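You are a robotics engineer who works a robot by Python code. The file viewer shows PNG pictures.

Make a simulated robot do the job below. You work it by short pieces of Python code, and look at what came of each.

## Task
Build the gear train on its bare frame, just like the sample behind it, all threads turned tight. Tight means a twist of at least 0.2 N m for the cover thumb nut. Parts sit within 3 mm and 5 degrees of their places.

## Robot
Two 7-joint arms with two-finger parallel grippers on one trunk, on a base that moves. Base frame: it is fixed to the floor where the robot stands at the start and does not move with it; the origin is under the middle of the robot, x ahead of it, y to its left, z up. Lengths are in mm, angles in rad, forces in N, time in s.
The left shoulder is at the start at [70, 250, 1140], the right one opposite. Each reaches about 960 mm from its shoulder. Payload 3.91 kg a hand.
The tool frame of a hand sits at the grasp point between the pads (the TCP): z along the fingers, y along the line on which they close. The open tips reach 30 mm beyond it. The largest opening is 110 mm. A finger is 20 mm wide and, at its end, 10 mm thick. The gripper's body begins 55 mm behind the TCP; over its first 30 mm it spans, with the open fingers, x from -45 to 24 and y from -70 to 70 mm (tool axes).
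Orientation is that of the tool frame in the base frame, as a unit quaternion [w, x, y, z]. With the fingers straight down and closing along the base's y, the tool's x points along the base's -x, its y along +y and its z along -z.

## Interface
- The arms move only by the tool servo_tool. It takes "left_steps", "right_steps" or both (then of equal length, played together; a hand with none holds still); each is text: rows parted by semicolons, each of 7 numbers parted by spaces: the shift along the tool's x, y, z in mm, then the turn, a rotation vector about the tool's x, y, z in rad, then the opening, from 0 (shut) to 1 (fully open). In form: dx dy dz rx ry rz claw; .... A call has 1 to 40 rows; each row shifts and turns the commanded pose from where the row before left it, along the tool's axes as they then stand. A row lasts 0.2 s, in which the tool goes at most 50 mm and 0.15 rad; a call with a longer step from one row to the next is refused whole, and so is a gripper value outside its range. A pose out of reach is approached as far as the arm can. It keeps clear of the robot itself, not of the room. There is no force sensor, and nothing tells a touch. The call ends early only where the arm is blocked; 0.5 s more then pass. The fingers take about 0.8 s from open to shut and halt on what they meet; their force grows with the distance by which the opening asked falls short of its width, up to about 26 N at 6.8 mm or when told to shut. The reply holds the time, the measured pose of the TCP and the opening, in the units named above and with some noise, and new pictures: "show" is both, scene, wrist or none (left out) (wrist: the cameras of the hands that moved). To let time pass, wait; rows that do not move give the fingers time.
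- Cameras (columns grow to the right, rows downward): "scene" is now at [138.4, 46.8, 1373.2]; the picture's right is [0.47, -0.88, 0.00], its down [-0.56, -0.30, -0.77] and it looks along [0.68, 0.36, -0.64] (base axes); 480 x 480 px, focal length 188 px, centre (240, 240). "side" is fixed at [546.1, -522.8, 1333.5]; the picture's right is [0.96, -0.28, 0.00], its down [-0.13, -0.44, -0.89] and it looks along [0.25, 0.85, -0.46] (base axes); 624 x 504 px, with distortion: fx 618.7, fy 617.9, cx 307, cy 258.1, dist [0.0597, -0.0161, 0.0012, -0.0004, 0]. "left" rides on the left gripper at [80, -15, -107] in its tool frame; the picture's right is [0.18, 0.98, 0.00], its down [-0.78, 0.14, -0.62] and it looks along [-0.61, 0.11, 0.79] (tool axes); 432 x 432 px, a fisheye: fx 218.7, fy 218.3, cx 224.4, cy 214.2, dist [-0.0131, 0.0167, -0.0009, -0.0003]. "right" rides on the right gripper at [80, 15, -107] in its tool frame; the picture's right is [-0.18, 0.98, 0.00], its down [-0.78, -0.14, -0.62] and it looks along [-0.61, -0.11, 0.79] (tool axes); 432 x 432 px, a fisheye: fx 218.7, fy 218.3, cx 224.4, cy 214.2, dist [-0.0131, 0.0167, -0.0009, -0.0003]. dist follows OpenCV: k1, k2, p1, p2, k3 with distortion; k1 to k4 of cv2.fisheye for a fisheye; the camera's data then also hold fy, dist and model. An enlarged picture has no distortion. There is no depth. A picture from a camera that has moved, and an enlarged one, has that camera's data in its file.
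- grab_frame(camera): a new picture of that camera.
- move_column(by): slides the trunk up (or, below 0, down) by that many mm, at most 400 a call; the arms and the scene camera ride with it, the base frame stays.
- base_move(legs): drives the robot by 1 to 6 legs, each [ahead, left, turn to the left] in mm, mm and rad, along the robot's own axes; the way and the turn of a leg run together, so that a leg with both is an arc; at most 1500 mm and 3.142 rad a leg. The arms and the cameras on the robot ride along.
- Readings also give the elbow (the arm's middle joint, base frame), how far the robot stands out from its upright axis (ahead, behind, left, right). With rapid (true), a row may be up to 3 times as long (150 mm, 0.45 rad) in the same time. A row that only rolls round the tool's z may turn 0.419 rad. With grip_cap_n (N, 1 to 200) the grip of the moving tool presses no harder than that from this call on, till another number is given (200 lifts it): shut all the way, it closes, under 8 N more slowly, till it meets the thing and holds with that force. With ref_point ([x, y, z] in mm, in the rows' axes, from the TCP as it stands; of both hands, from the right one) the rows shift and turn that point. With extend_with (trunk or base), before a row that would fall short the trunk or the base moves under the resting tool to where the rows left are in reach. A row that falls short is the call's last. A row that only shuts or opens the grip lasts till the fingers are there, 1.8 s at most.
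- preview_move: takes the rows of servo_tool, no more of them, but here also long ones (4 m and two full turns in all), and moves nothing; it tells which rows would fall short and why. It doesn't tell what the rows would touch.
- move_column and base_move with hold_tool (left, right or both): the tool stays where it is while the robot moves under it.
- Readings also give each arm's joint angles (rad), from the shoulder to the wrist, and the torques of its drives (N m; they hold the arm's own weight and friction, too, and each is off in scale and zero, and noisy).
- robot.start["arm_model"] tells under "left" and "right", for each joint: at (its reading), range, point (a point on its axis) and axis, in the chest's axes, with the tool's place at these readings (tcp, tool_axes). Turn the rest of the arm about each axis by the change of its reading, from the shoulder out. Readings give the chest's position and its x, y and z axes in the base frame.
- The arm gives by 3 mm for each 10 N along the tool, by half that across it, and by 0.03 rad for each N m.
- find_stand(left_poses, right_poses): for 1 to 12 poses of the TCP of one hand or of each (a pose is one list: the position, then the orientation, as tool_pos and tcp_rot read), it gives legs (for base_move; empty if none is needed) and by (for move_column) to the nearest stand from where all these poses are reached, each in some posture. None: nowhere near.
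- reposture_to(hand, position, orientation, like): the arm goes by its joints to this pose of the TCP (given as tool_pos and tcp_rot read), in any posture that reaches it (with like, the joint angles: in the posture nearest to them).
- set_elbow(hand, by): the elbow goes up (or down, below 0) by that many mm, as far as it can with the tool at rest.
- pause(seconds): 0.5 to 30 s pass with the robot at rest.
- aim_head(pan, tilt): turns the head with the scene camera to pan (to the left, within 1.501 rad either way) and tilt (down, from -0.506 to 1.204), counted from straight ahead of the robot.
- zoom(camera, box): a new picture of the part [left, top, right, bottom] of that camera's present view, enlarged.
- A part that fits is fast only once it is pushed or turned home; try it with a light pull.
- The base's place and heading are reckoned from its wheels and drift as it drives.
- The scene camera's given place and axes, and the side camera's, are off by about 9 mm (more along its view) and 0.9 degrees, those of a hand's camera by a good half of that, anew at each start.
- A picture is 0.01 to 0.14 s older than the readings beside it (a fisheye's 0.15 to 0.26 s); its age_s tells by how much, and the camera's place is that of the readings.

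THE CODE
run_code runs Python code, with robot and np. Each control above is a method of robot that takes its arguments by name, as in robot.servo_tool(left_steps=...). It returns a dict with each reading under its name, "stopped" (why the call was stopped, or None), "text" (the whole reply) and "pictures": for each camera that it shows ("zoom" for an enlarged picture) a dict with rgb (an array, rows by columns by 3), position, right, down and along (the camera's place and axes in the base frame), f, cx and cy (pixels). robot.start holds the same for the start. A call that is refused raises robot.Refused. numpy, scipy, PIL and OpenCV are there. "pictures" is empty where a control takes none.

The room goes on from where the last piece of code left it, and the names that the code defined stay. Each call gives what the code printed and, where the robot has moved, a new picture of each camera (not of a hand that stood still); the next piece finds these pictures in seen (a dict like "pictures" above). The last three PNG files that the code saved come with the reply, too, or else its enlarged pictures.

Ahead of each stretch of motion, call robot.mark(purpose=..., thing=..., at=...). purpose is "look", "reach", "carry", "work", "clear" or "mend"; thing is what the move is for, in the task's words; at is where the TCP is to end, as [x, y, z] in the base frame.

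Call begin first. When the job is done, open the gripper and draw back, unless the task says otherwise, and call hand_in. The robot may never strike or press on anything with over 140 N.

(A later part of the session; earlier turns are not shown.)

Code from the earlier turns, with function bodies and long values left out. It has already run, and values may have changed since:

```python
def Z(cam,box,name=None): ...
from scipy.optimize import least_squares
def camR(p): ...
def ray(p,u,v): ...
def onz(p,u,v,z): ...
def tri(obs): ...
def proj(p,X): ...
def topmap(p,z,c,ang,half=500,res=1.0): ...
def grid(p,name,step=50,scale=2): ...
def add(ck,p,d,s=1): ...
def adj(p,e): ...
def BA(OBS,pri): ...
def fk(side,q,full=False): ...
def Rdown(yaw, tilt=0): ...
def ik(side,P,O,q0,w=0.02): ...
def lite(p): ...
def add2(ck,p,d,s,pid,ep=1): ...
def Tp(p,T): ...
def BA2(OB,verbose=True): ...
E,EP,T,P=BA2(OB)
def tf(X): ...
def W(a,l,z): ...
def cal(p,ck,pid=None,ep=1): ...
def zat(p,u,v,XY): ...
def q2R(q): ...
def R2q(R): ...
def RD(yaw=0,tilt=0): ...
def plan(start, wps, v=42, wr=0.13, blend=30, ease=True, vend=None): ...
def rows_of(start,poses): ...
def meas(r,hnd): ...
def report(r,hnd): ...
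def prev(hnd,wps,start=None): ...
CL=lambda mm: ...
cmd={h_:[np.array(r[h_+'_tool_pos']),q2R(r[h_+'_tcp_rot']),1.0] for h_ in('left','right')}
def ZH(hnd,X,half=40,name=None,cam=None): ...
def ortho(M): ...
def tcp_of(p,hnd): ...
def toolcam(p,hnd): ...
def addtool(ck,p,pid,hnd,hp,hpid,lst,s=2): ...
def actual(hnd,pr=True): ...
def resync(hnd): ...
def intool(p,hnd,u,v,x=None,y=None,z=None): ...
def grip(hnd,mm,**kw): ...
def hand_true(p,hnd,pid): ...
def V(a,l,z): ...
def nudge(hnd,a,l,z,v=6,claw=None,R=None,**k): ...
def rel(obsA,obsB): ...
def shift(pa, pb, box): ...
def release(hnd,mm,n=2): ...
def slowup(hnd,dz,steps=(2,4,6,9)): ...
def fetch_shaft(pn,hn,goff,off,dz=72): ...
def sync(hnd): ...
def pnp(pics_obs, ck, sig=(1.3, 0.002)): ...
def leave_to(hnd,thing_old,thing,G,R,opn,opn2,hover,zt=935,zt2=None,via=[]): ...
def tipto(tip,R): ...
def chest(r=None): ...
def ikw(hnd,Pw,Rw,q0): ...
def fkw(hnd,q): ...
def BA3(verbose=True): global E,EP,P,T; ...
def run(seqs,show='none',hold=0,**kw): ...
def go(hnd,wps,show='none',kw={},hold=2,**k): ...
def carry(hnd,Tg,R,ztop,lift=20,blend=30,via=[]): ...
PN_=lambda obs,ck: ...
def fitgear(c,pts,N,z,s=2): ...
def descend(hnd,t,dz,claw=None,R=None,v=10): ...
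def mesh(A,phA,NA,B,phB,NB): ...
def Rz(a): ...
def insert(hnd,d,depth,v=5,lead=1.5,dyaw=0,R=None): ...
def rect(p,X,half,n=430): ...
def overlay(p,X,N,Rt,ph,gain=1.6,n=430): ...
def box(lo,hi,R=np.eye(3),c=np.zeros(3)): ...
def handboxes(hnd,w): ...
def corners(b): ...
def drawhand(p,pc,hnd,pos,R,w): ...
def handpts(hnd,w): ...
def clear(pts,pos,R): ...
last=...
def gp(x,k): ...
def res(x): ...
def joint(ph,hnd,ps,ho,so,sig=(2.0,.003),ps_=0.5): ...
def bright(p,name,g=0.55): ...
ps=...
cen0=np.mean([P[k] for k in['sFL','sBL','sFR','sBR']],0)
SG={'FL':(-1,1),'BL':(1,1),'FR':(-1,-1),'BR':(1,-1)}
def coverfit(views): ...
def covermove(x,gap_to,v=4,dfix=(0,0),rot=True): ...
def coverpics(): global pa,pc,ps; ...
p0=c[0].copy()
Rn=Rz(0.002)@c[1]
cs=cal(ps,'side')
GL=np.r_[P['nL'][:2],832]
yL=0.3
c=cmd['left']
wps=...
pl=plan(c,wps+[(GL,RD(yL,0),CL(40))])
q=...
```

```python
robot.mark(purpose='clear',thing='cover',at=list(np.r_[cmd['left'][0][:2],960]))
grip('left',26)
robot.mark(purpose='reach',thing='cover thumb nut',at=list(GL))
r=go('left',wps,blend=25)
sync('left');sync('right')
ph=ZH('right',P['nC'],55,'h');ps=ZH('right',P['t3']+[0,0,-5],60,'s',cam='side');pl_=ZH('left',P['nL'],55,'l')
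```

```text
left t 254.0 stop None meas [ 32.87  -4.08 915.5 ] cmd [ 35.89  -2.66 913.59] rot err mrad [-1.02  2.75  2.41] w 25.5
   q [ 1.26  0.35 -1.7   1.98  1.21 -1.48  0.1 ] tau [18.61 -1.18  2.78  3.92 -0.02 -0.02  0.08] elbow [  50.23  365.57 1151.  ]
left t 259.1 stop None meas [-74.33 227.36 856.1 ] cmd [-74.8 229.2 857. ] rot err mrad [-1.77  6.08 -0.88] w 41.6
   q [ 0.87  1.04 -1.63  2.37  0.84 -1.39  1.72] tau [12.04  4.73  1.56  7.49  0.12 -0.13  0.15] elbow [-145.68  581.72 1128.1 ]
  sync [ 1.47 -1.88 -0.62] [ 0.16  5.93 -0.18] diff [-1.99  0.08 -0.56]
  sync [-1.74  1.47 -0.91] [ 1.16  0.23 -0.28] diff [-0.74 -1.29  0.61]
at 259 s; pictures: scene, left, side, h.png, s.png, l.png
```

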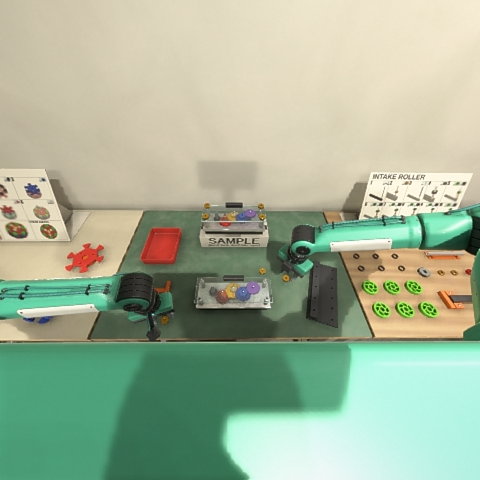

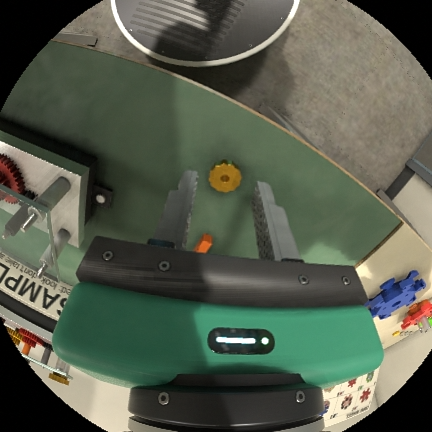

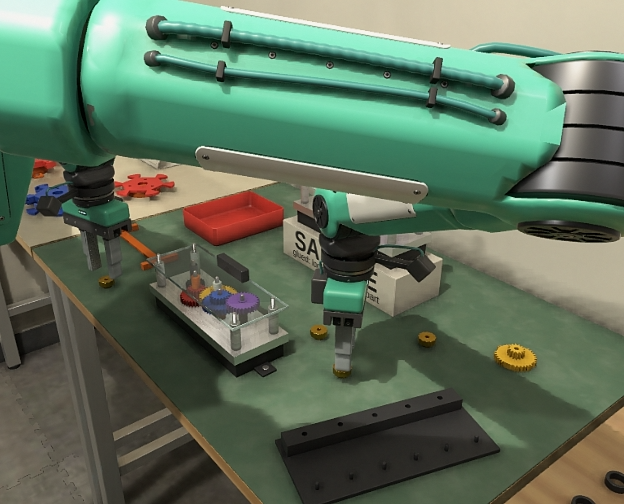

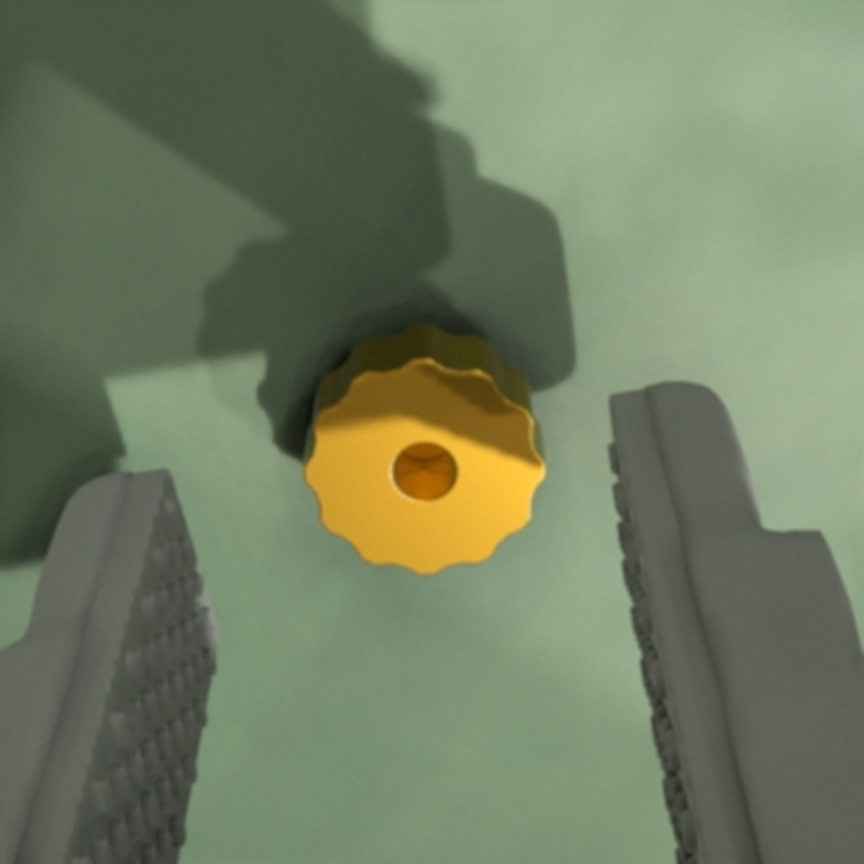

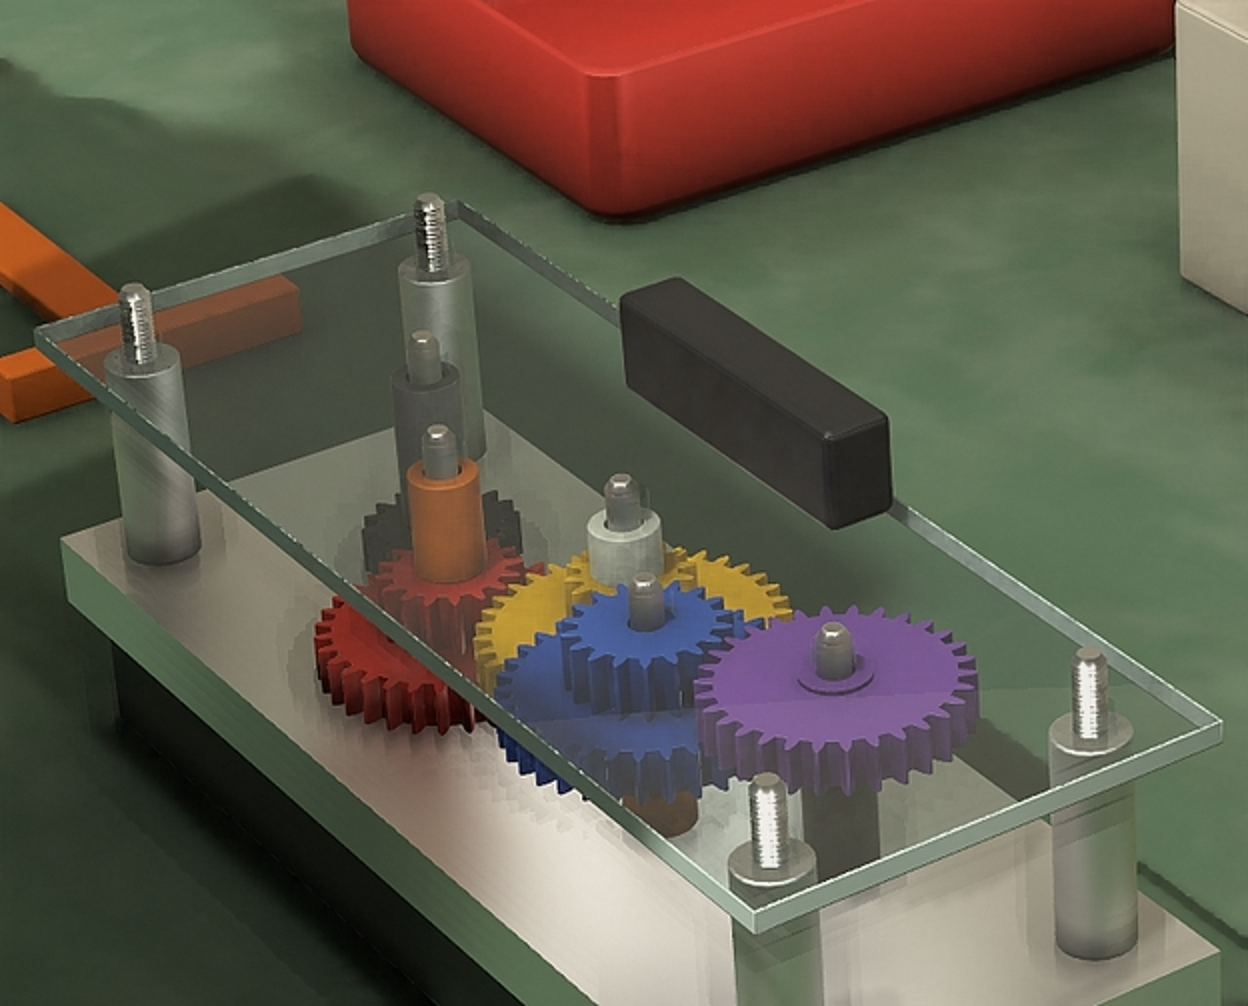

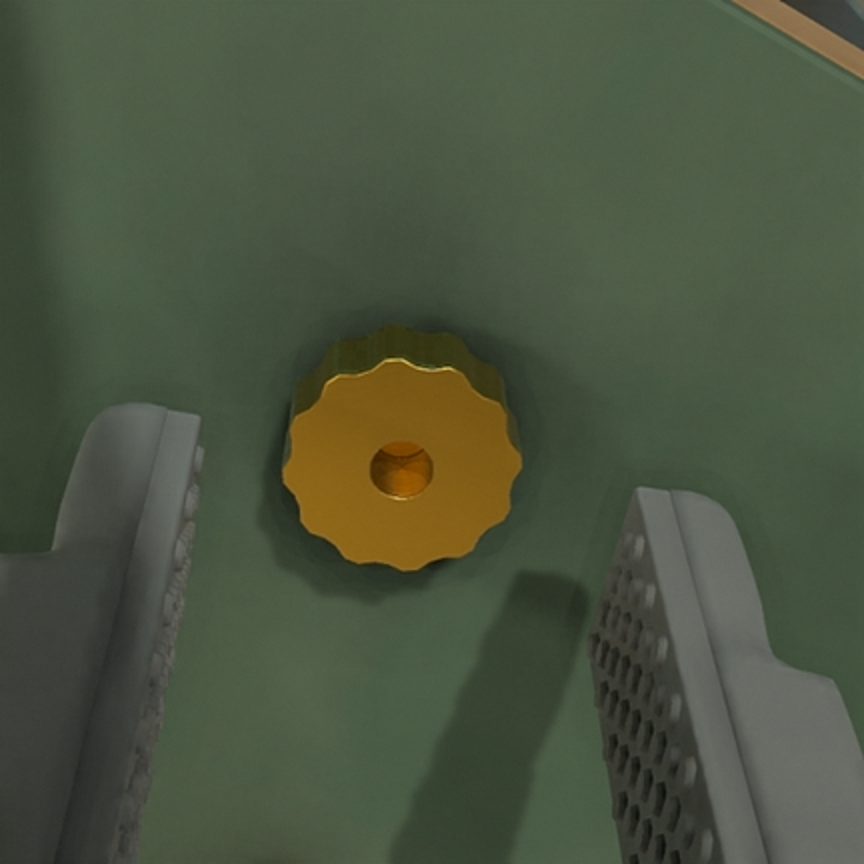

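```python
def nutfit(pic,hnd,pts,z=None,R=None):
    def f(zz):
        D_=np.array([intool(pic,hnd,u/2,v/2,z=zz) for u,v in pts]);s=least_squares(lambda x:np.linalg.norm(D_[:,:2]-x[:2],axis=1)-x[2],np.r_[D_.mean(0)[:2],13]);return D_,s.x
    if z is None:
        r0=f(40)[1][2];z=(40+107)*R/r0-107
    D_,x=f(z);an=np.arctan2(D_[:,1]-x[1],D_[:,0]-x[0]);m=np.exp(12j*an).mean();phs=np.angle(m)/12
    valley=((phs+np.pi/12)+np.pi/12)%(np.pi/6)-np.pi/12   # valley direction nearest to the closing axis, about tool z
    print('  nut in tool',np.round([x[0],x[1],z],2),'R %.2f valley off %.3f rad (coh %.2f)'%(x[2],valley,abs(m)));return np.array([x[0],x[1],z]),valley
ptsR=[(426,358),(482,370),(528,409),(546,467),(531,523),(486,561),(428,574),(368,564),(323,526),(305,470),(321,413),(366,372)]
ptsL=[(395,358),(453,367),(501,404),(522,461),(511,516),(470,555),(412,571),(352,563),(305,529),(283,473),(293,417),(334,375)]
tR,vR=nutfit(ph,'right',ptsR,z=cmd['right'][0][2]-813.0);nutfit(ph,'right',ptsR,R=13)
tL,vL=nutfit(pl_,'left',ptsL,z=cmd['left'][0][2]-812.3);nutfit(pl_,'left',ptsL,R=13)
pn=ZH('right',P['nA']+[0,0,-6],14,cam='side');bright(pn,'s',0.8)
pn2=ZH('right',P['nL']+[0,0,-2],22,cam='side');bright(pn2,'s2',0.8)
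pn3=ZH('right',P['nC']+[0,0,3],22,cam='side');bright(pn3,'s3',0.8)
```

```text
nut in tool [-3.19  1.58 45.69] R 13.06 valley off -0.097 rad (coh 0.91)
  nut in tool [-2.86  1.64 45.07] R 13.01 valley off -0.097 rad (coh 0.91)
  nut in tool [-0.08 -0.02 44.08] R 13.06 valley off 0.008 rad (coh 0.94)
  nut in tool [ 0.27 -0.09 43.44] R 13.00 valley off 0.008 rad (coh 0.94)
at 259 s; pictures: s.png, s2.png, s3.png
```

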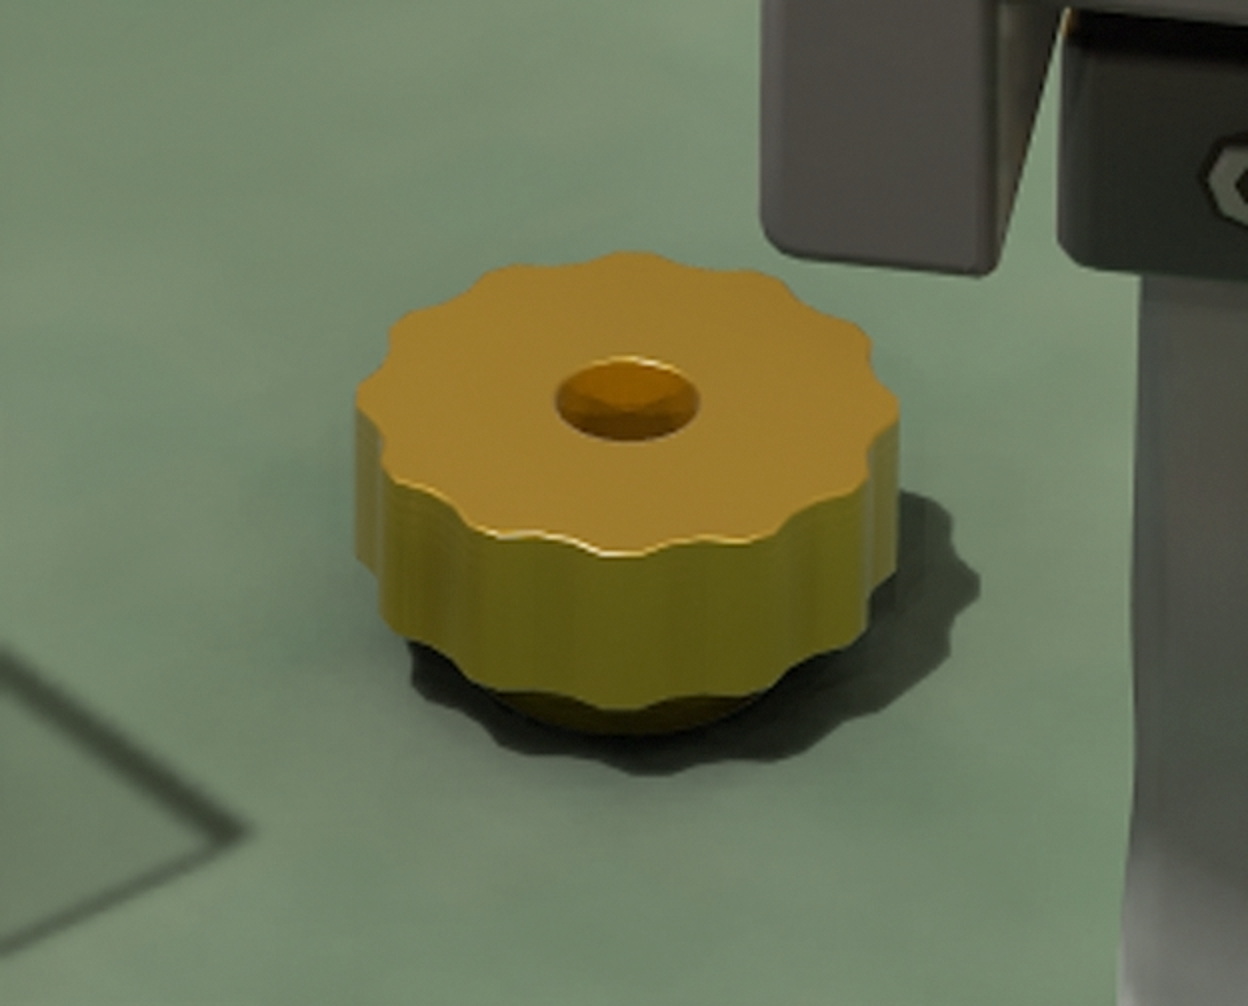

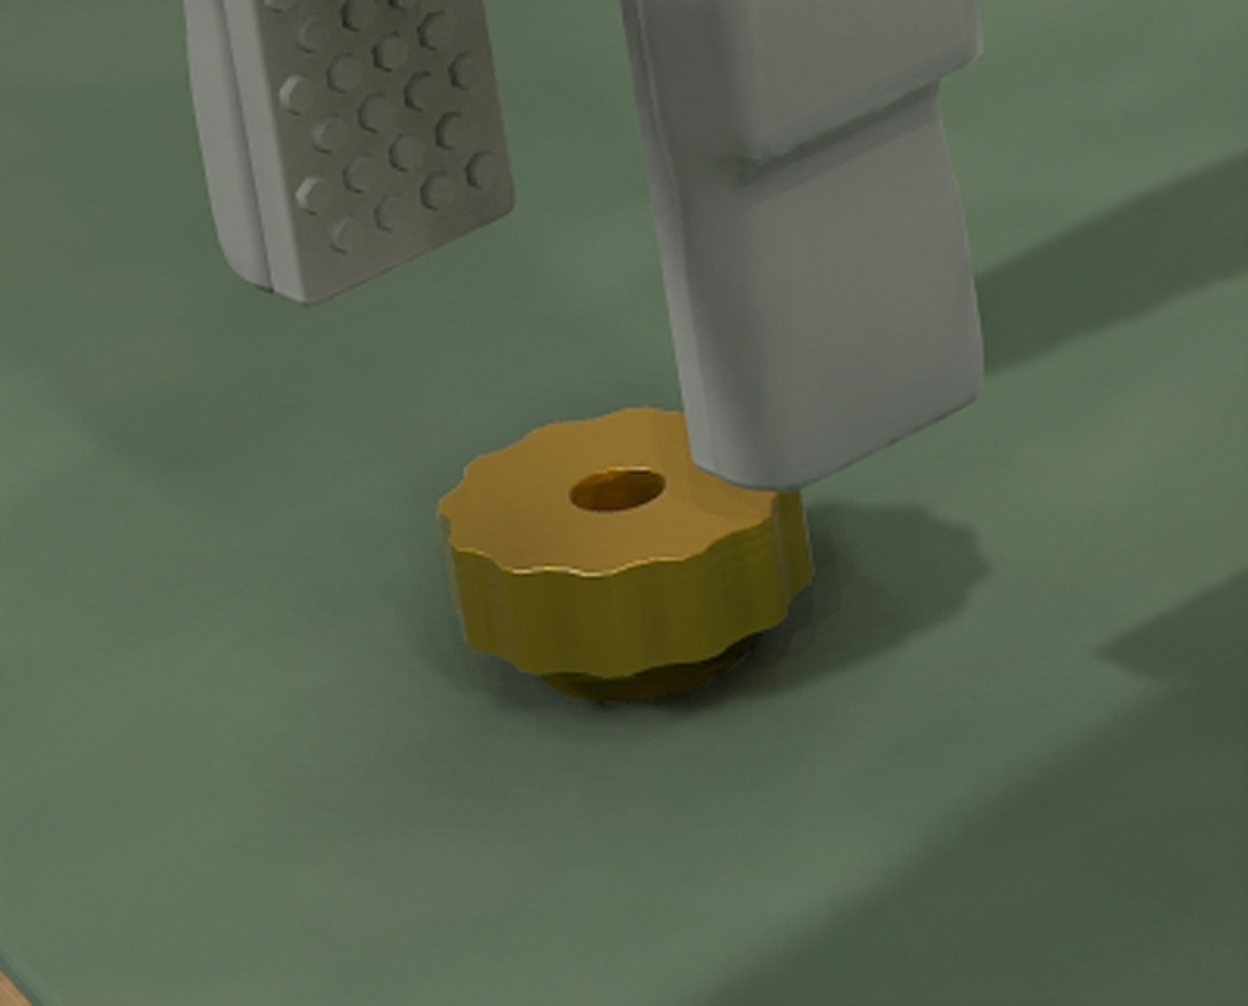

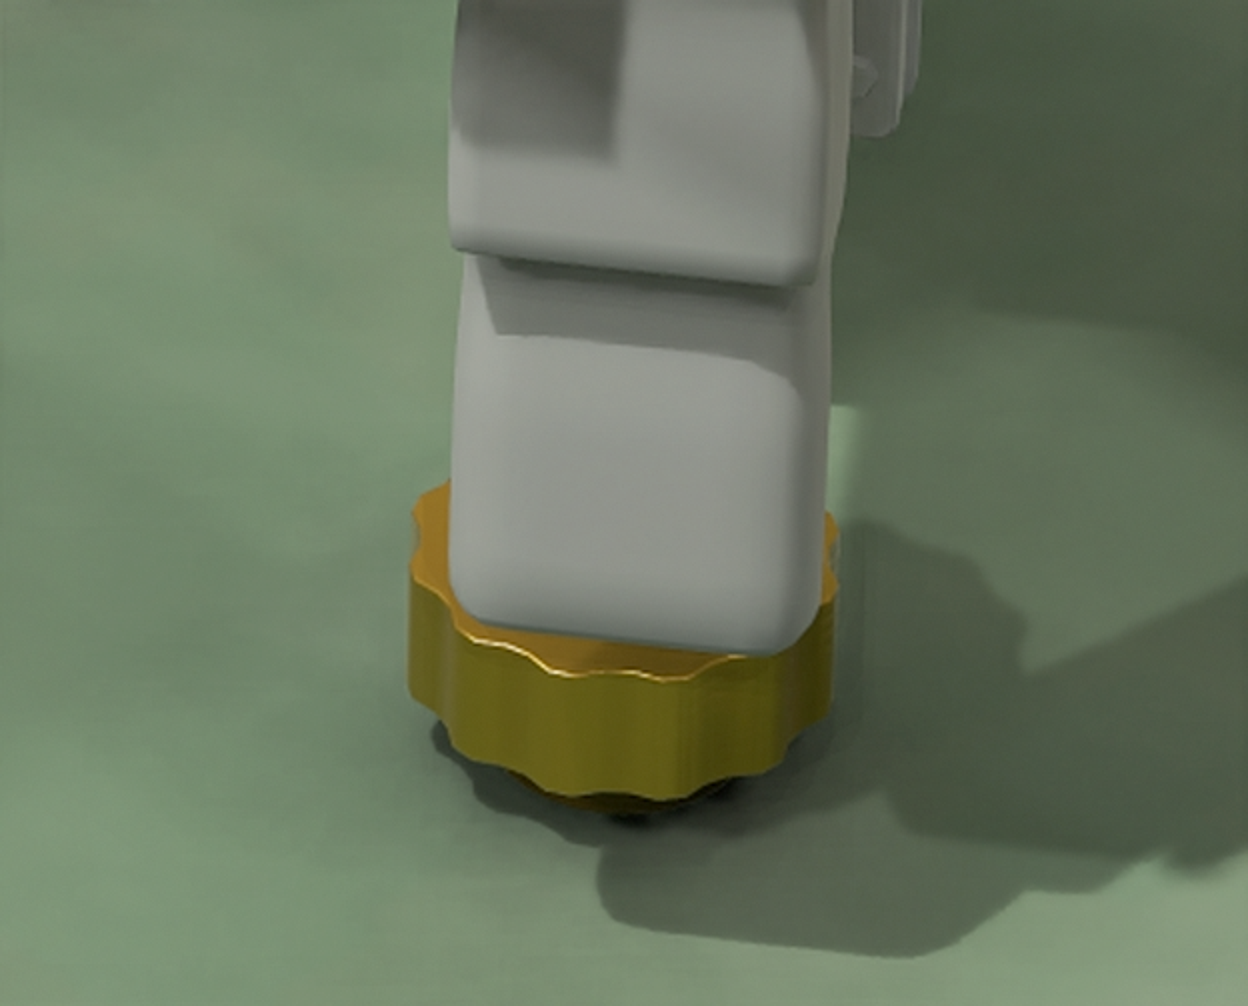

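```python
robot.mark(purpose='reach',thing='cover thumb nut',at=list(np.r_[P['nC'][:2],833.5]))
yN=2.3+0.097-0.005
r=descend('right',[-3.1,1.6,0],25.0,claw=36,R=RD(yN,0))
r=grip('right',0)
ph=ZH('right',P['nC'],45,'h');ps=ZH('right',P['nC']+[0,0,3],22,'s',cam='side')
```

```text
right t 260.4 stop None meas [  74.82 -206.63  831.7 ] cmd [  76.32 -204.52  833.69] rot err mrad [-3.2  -5.07  3.49] w 35.8
   q [ 1.37  0.76 -2.03  1.96  1.16 -1.09 -1.06] tau [27.07  1.07  7.8   4.77 -0.48 -0.02  0.04] elbow [ -25.64 -516.92 1200.3 ]
right t 261.0 stop None meas [  74.76 -206.51  831.8 ] cmd [  76.32 -204.52  833.69] rot err mrad [-4.89 -4.01  3.49] w 24.8
   q [ 1.37  0.76 -2.03  1.96  1.17 -1.09 -1.06] tau [26.28  1.    8.48  4.25 -0.26  0.01 -0.07] elbow [ -25.64 -516.92 1200.3 ]
at 261 s; pictures: scene, right, side, h.png, s.png
```

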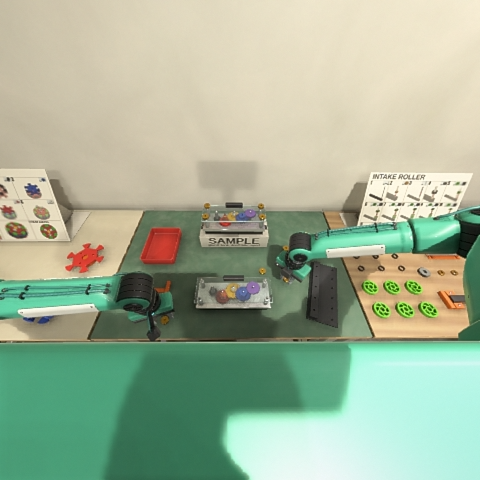

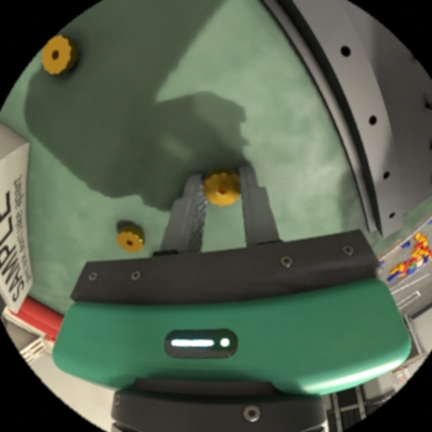

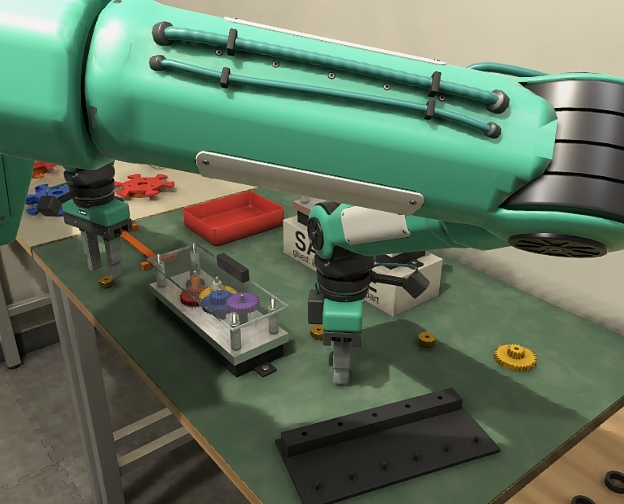

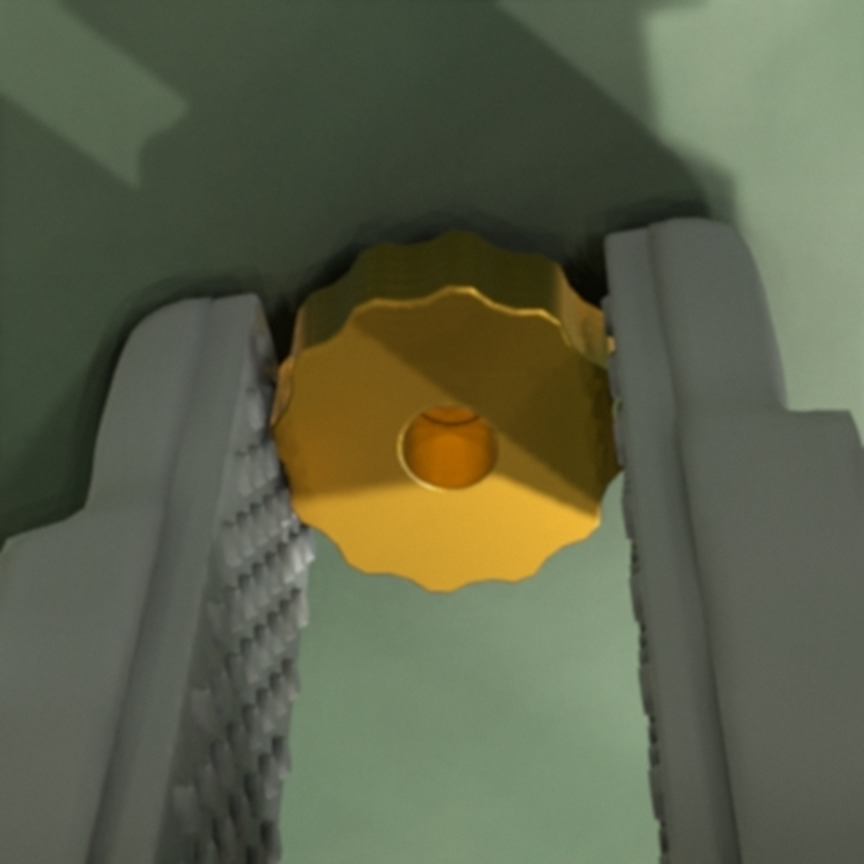

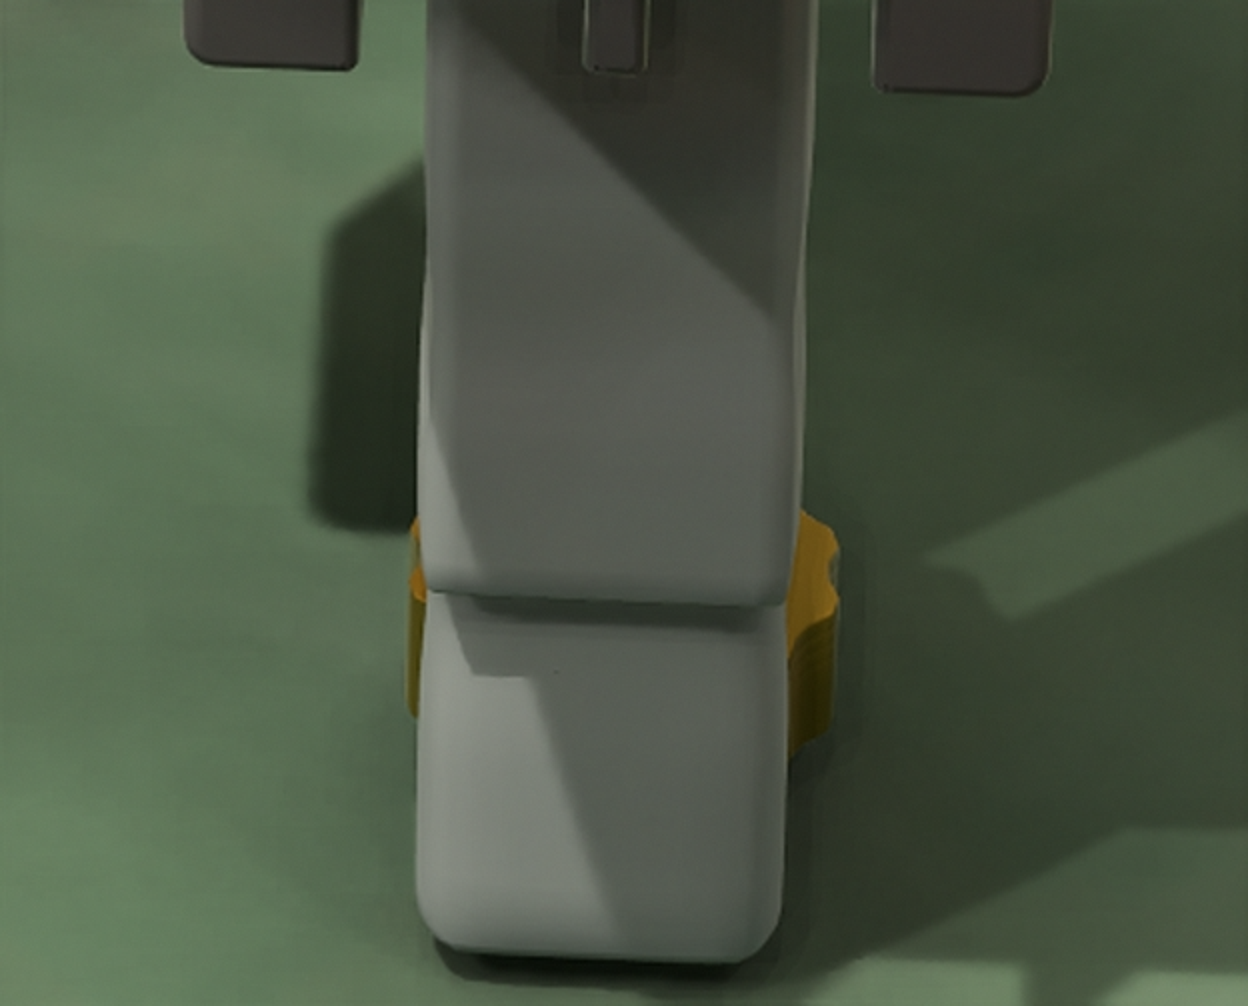

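```python
tN,_=nutfit(ph,'right',[(461,288),(546,312),(597,530),(530,578),(445,591),(361,570),(298,515),(273,435),(297,352),(370,300)],R=13.03)
print(intool(ph,'right',448/2,448/2,z=tN[2]))
yS=4.4;RS=RD(yS,0)
Tg=np.r_[P['sFR'][:2]-(RS@np.r_[tN[:2],0])[:2],936]
c=cmd['right']
s_=slowup('right',12,(4,8));p0=s_[-1][0]
s_+=plan(s_[-1],[(np.r_[p0[:2],915]+V(-10,5,0),RD(yN+0.5,0),0),(W(10,-150,955),RD(3.7,0),0),(np.r_[Tg[:2],955],RD(yS-0.1,0),0),(Tg,RS,0)],blend=30,wr=0.14)
r=robot.preview_move(right_steps=rows_of(cmd['right'],s_));print(len(s_),r['text'])
if r['text'].startswith('every'):
    robot.mark(purpose='carry',thing='cover thumb nut',at=list(np.r_[Tg[:2],925]))
    r=run({'right':s_},hold=2);sync('right')
    ph=ZH('right',P['sFR']+[0,0,5],85);bright(ph,'h',0.8);ps=ZH('right',P['sFR']+[0,0,8],26,cam='side');bright(ps,'s',0.8)
    pc=ZH('right',P['sFR']+[0,0,8],16,cam='scene');bright(pc,'c',0.8)
    for k in ['t3','t4','t5','sFR','sBR']: print(k,np.round(2*proj(cal(ph,'right'),P[k])),np.round(2*proj(cal(ps,'side'),P[k])),np.round(2*proj(cal(pc,'scene'),P[k])))
```

```text
nut in tool [ 1.19  0.18 18.4 ] R 13.00 valley off -0.020 rad (coh 0.96)
[ 1.16 -0.03 18.4 ]
19 every row is in reach
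right t 265.3 stop None meas [ -31.47 -112.31  932.1 ] cmd [ -31.42 -111.12  936.  ] rot err mrad [-3.62 -1.71  5.69] w 24.8
   q [ 1.62  0.53 -2.13  2.31  1.23 -1.16 -2.56] tau [27.    0.41  7.25  3.97 -0.38  0.02  0.04] elbow [  34.49 -443.58 1278.7 ]
  sync [-0.15 -0.05 -3.89] [-4.02 -0.84  4.62] diff [ 0.2  -2.29 -0.02]
t3 [ 262. -595.] [292. -92.] [-554.  195.]
t4 [ 310. -142.] [343. 136.] [-262.  324.]
t5 [543.  60.] [785. 249.] [ 36. 181.]
sFR [433. 455.] [629. 603.] [471. 510.]
sBR [796. 281.] [1376.  313.] [414. -25.]
at 265 s; pictures: scene, right, side, h.png, s.png, c.png
```

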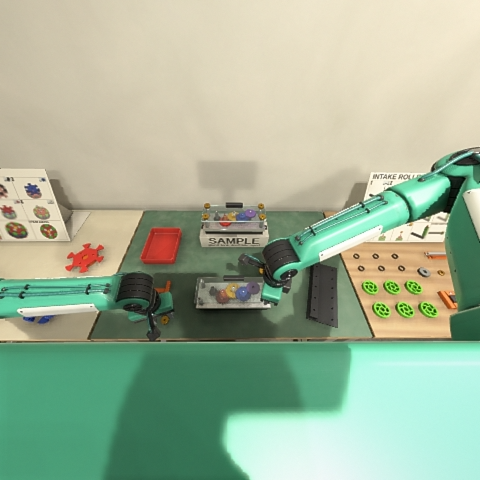

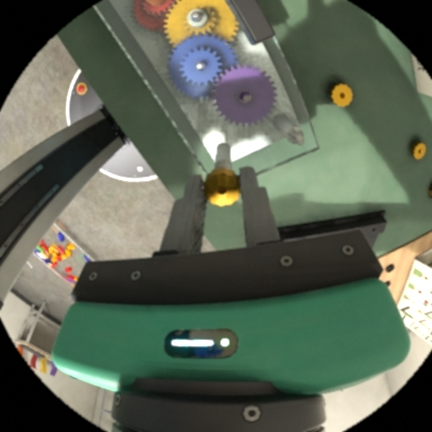

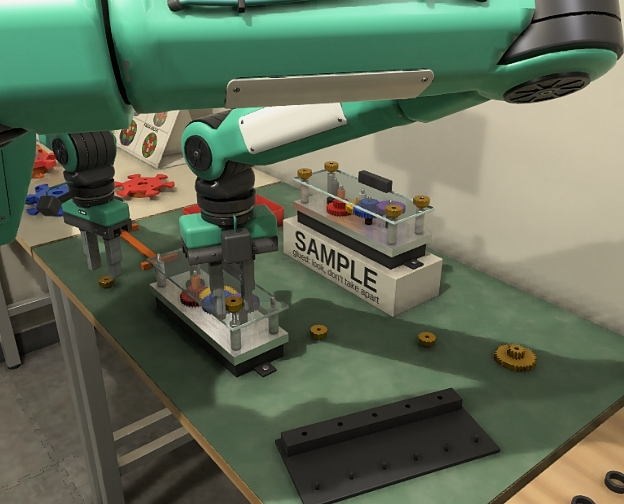

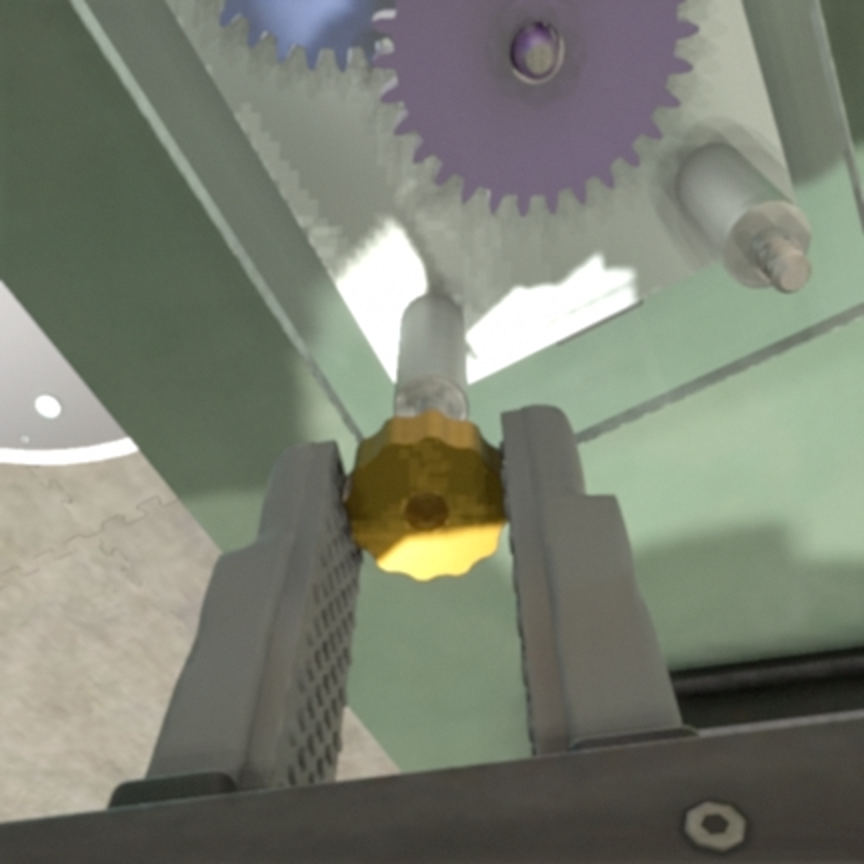

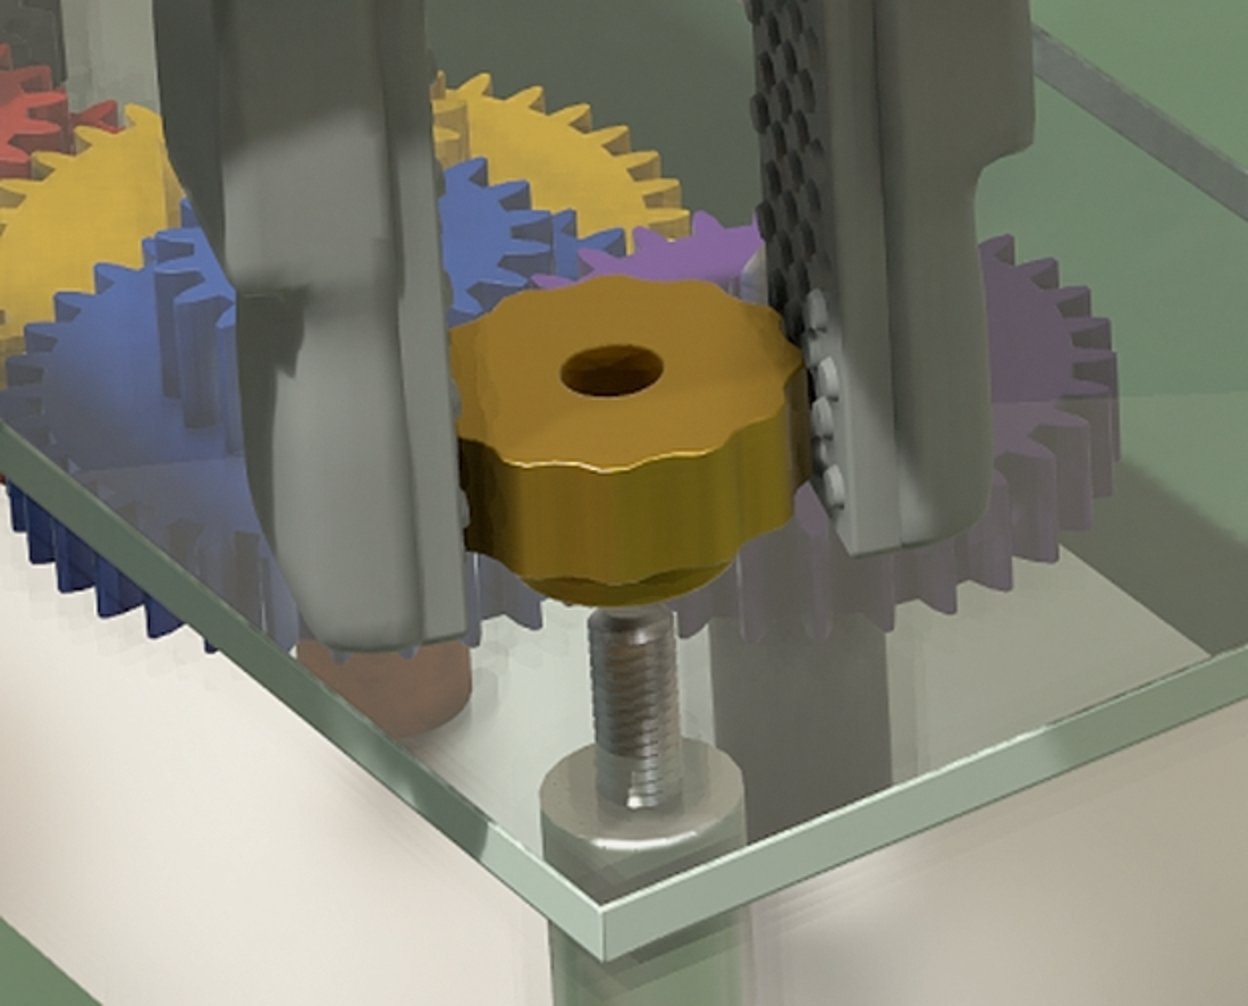

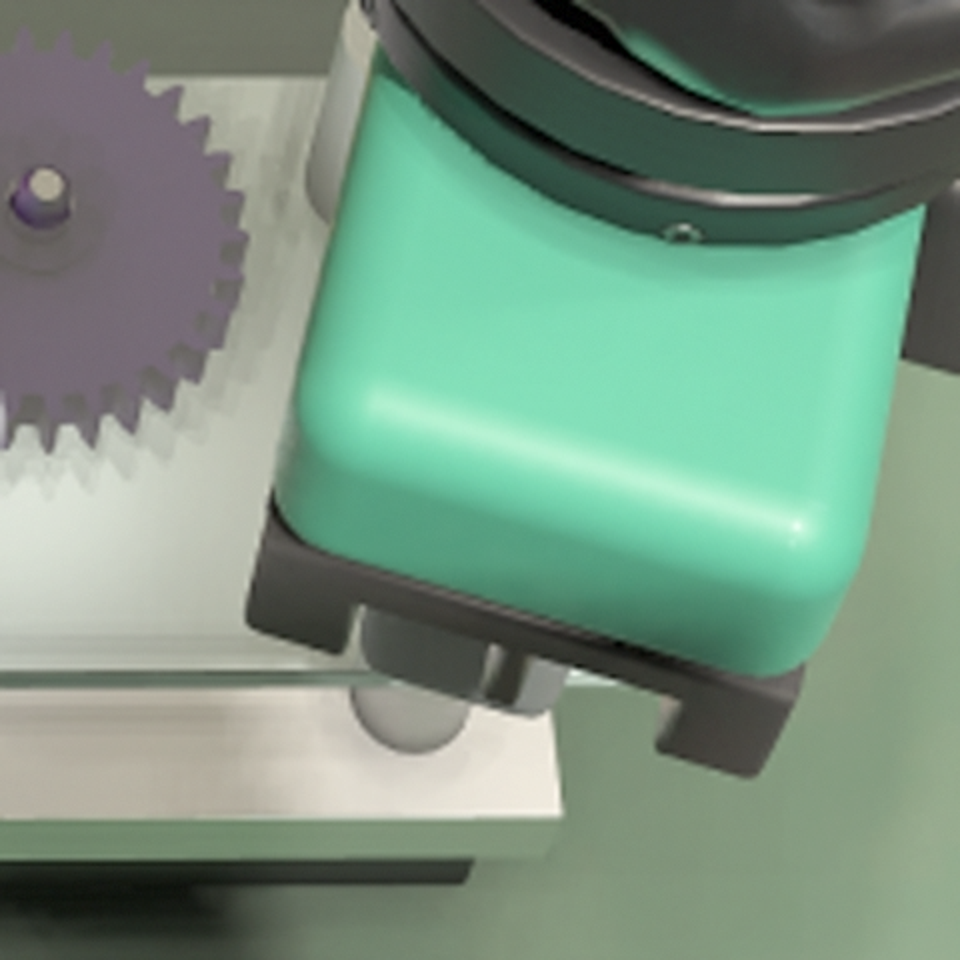

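```python
def post(k,z=878.6): return np.r_[P[k][:2],z]
e=pnp([(ph,P['t5'],541/2,60/2),(ph,P['sBR'],791/2,275/2),(ph,post('sBR'),767/2,245/2),(ph,post('sFR'),431/2,408/2)],'right',(2.0,.003))
ch=adj(ph,e);cs=cal(ps,'side')
X,err=tri([(ch,426/2,510/2),(cs,612/2,370/2)]);print(tf(X),err,'d',tf(X)-tf(P['sFR']))
ct=adj(toolcam(ph,'right'),E['right']);Xh=np.array(ch['position'])+camR(ch).T@camR(ct)@(intool(ph,'right',426/2,510/2,z=tN[2])-ct['position']);print(tf(Xh)-tf(P['sFR']))
print(2*proj(cs,post('sFR')),2*proj(ch,post('sFR',838.5)))
```

```text
pnp [ 0.24  0.87 -1.15] [ 0.52  0.69 -0.77] res [ 0.02 -1.05  0.4   0.96 -1.24 -0.05  0.89  0.32]
[ -31.5  -110.09  913.05] [0.3 0.3] d [-0.61 -0.05 18.68]
[-0.21  1.28 20.81]
[640.29 799.01] [434.02 325.63]
at 265 s; pictures: none, as the robot has not moved
```

```python
r=insert('right',(-0.6,0.1,5.2),3.0,v=2.5,lead=1.5)
def nutpics(hnd,k,half=26):
    global ph,ps
    ph=ZH(hnd,P[k]+[0,0,8],45);bright(ph,'h',0.8);ps=ZH(hnd,P[k]+[0,0,2],half,cam='side');bright(ps,'s',0.8)
    cs=cal(ps,'side');print('side px of nut top at z=897,902,907:',[np.round(2*proj(cs,post(k,z))).tolist() for z in (897,902,907)])
nutpics('right','sFR')
```

```text
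right t 266.6 stop None meas [ -30.88 -111.9   924.5 ] cmd [ -30.97 -111.27  923.91] rot err mrad [-0.45  0.93 -1.75] w 24.8
   q [ 1.61  0.52 -2.13  2.3   1.21 -1.15 -2.56] tau [25.02  0.32  7.6   4.53 -0.45 -0.05 -0.08] elbow [  35.73 -438.26 1276.4 ]
side px of nut top at z=897,902,907: [[623.0, 496.0], [619.0, 433.0], [615.0, 370.0]]
at 267 s; pictures: scene, right, side, h.png, s.png
```

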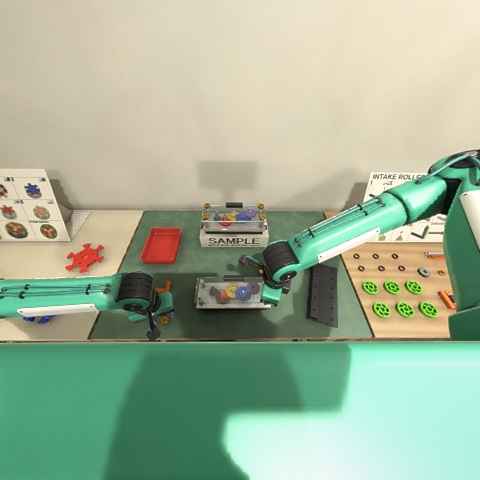

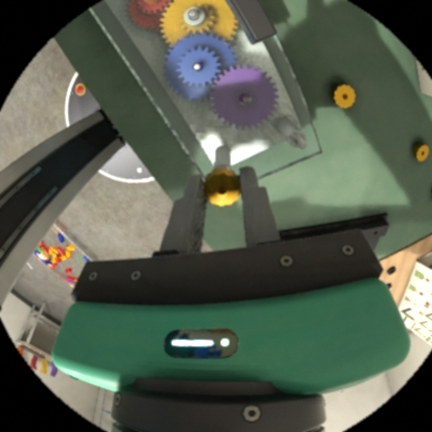

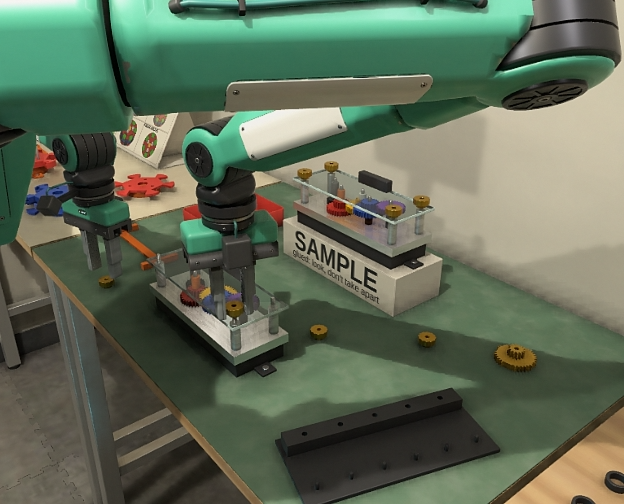

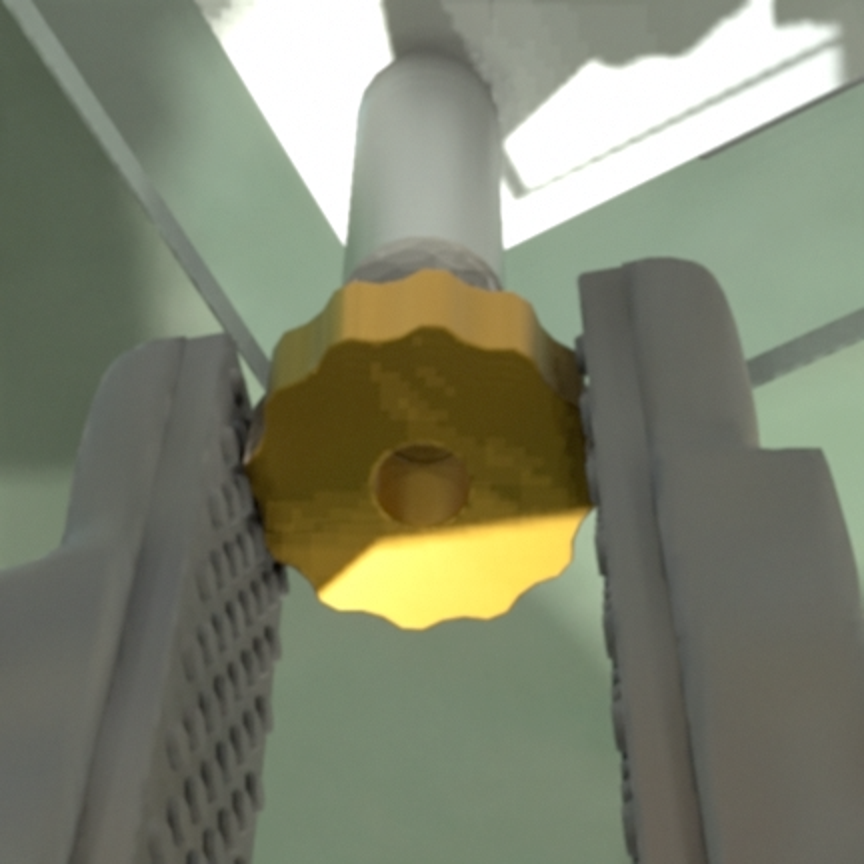

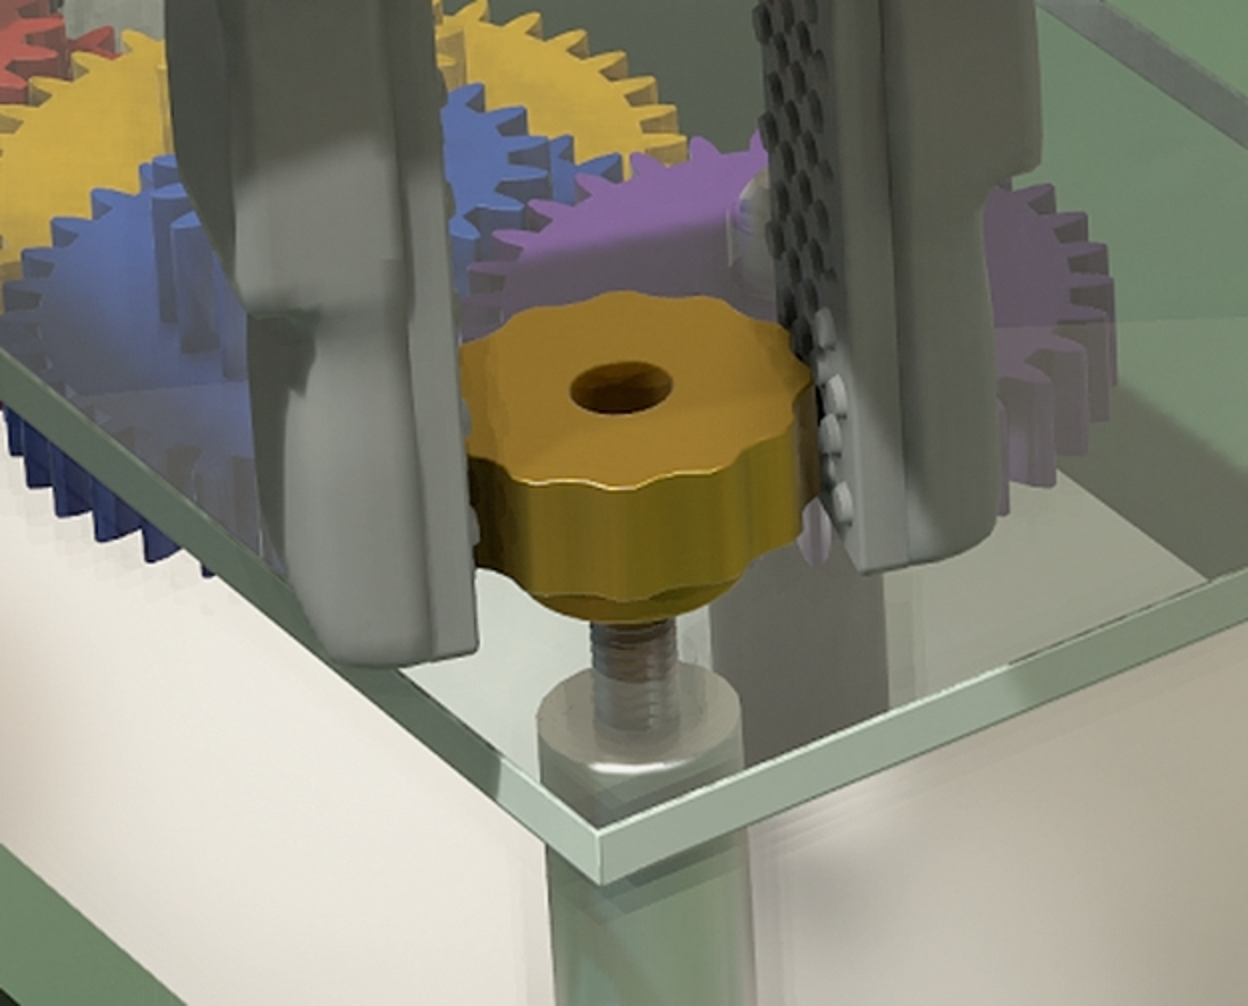

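```python
r=nudge('right',-0.2,0.2,-3.0,v=2)
nutpics('right','sFR')
```

```text
right t 267.5 stop None meas [ -30.42 -109.93  920.1 ] cmd [ -31.17 -111.07  920.91] rot err mrad [ 0.4  -0.87 -1.75] w 24.7
   q [ 1.6   0.52 -2.14  2.3   1.2  -1.15 -2.56] tau [22.72 -1.04  5.45  5.69  0.29  0.14 -0.04] elbow [  39.28 -439.88 1271.1 ]
side px of nut top at z=897,902,907: [[623.0, 496.0], [619.0, 433.0], [615.0, 370.0]]
at 268 s; pictures: scene, right, side, h.png, s.png
```

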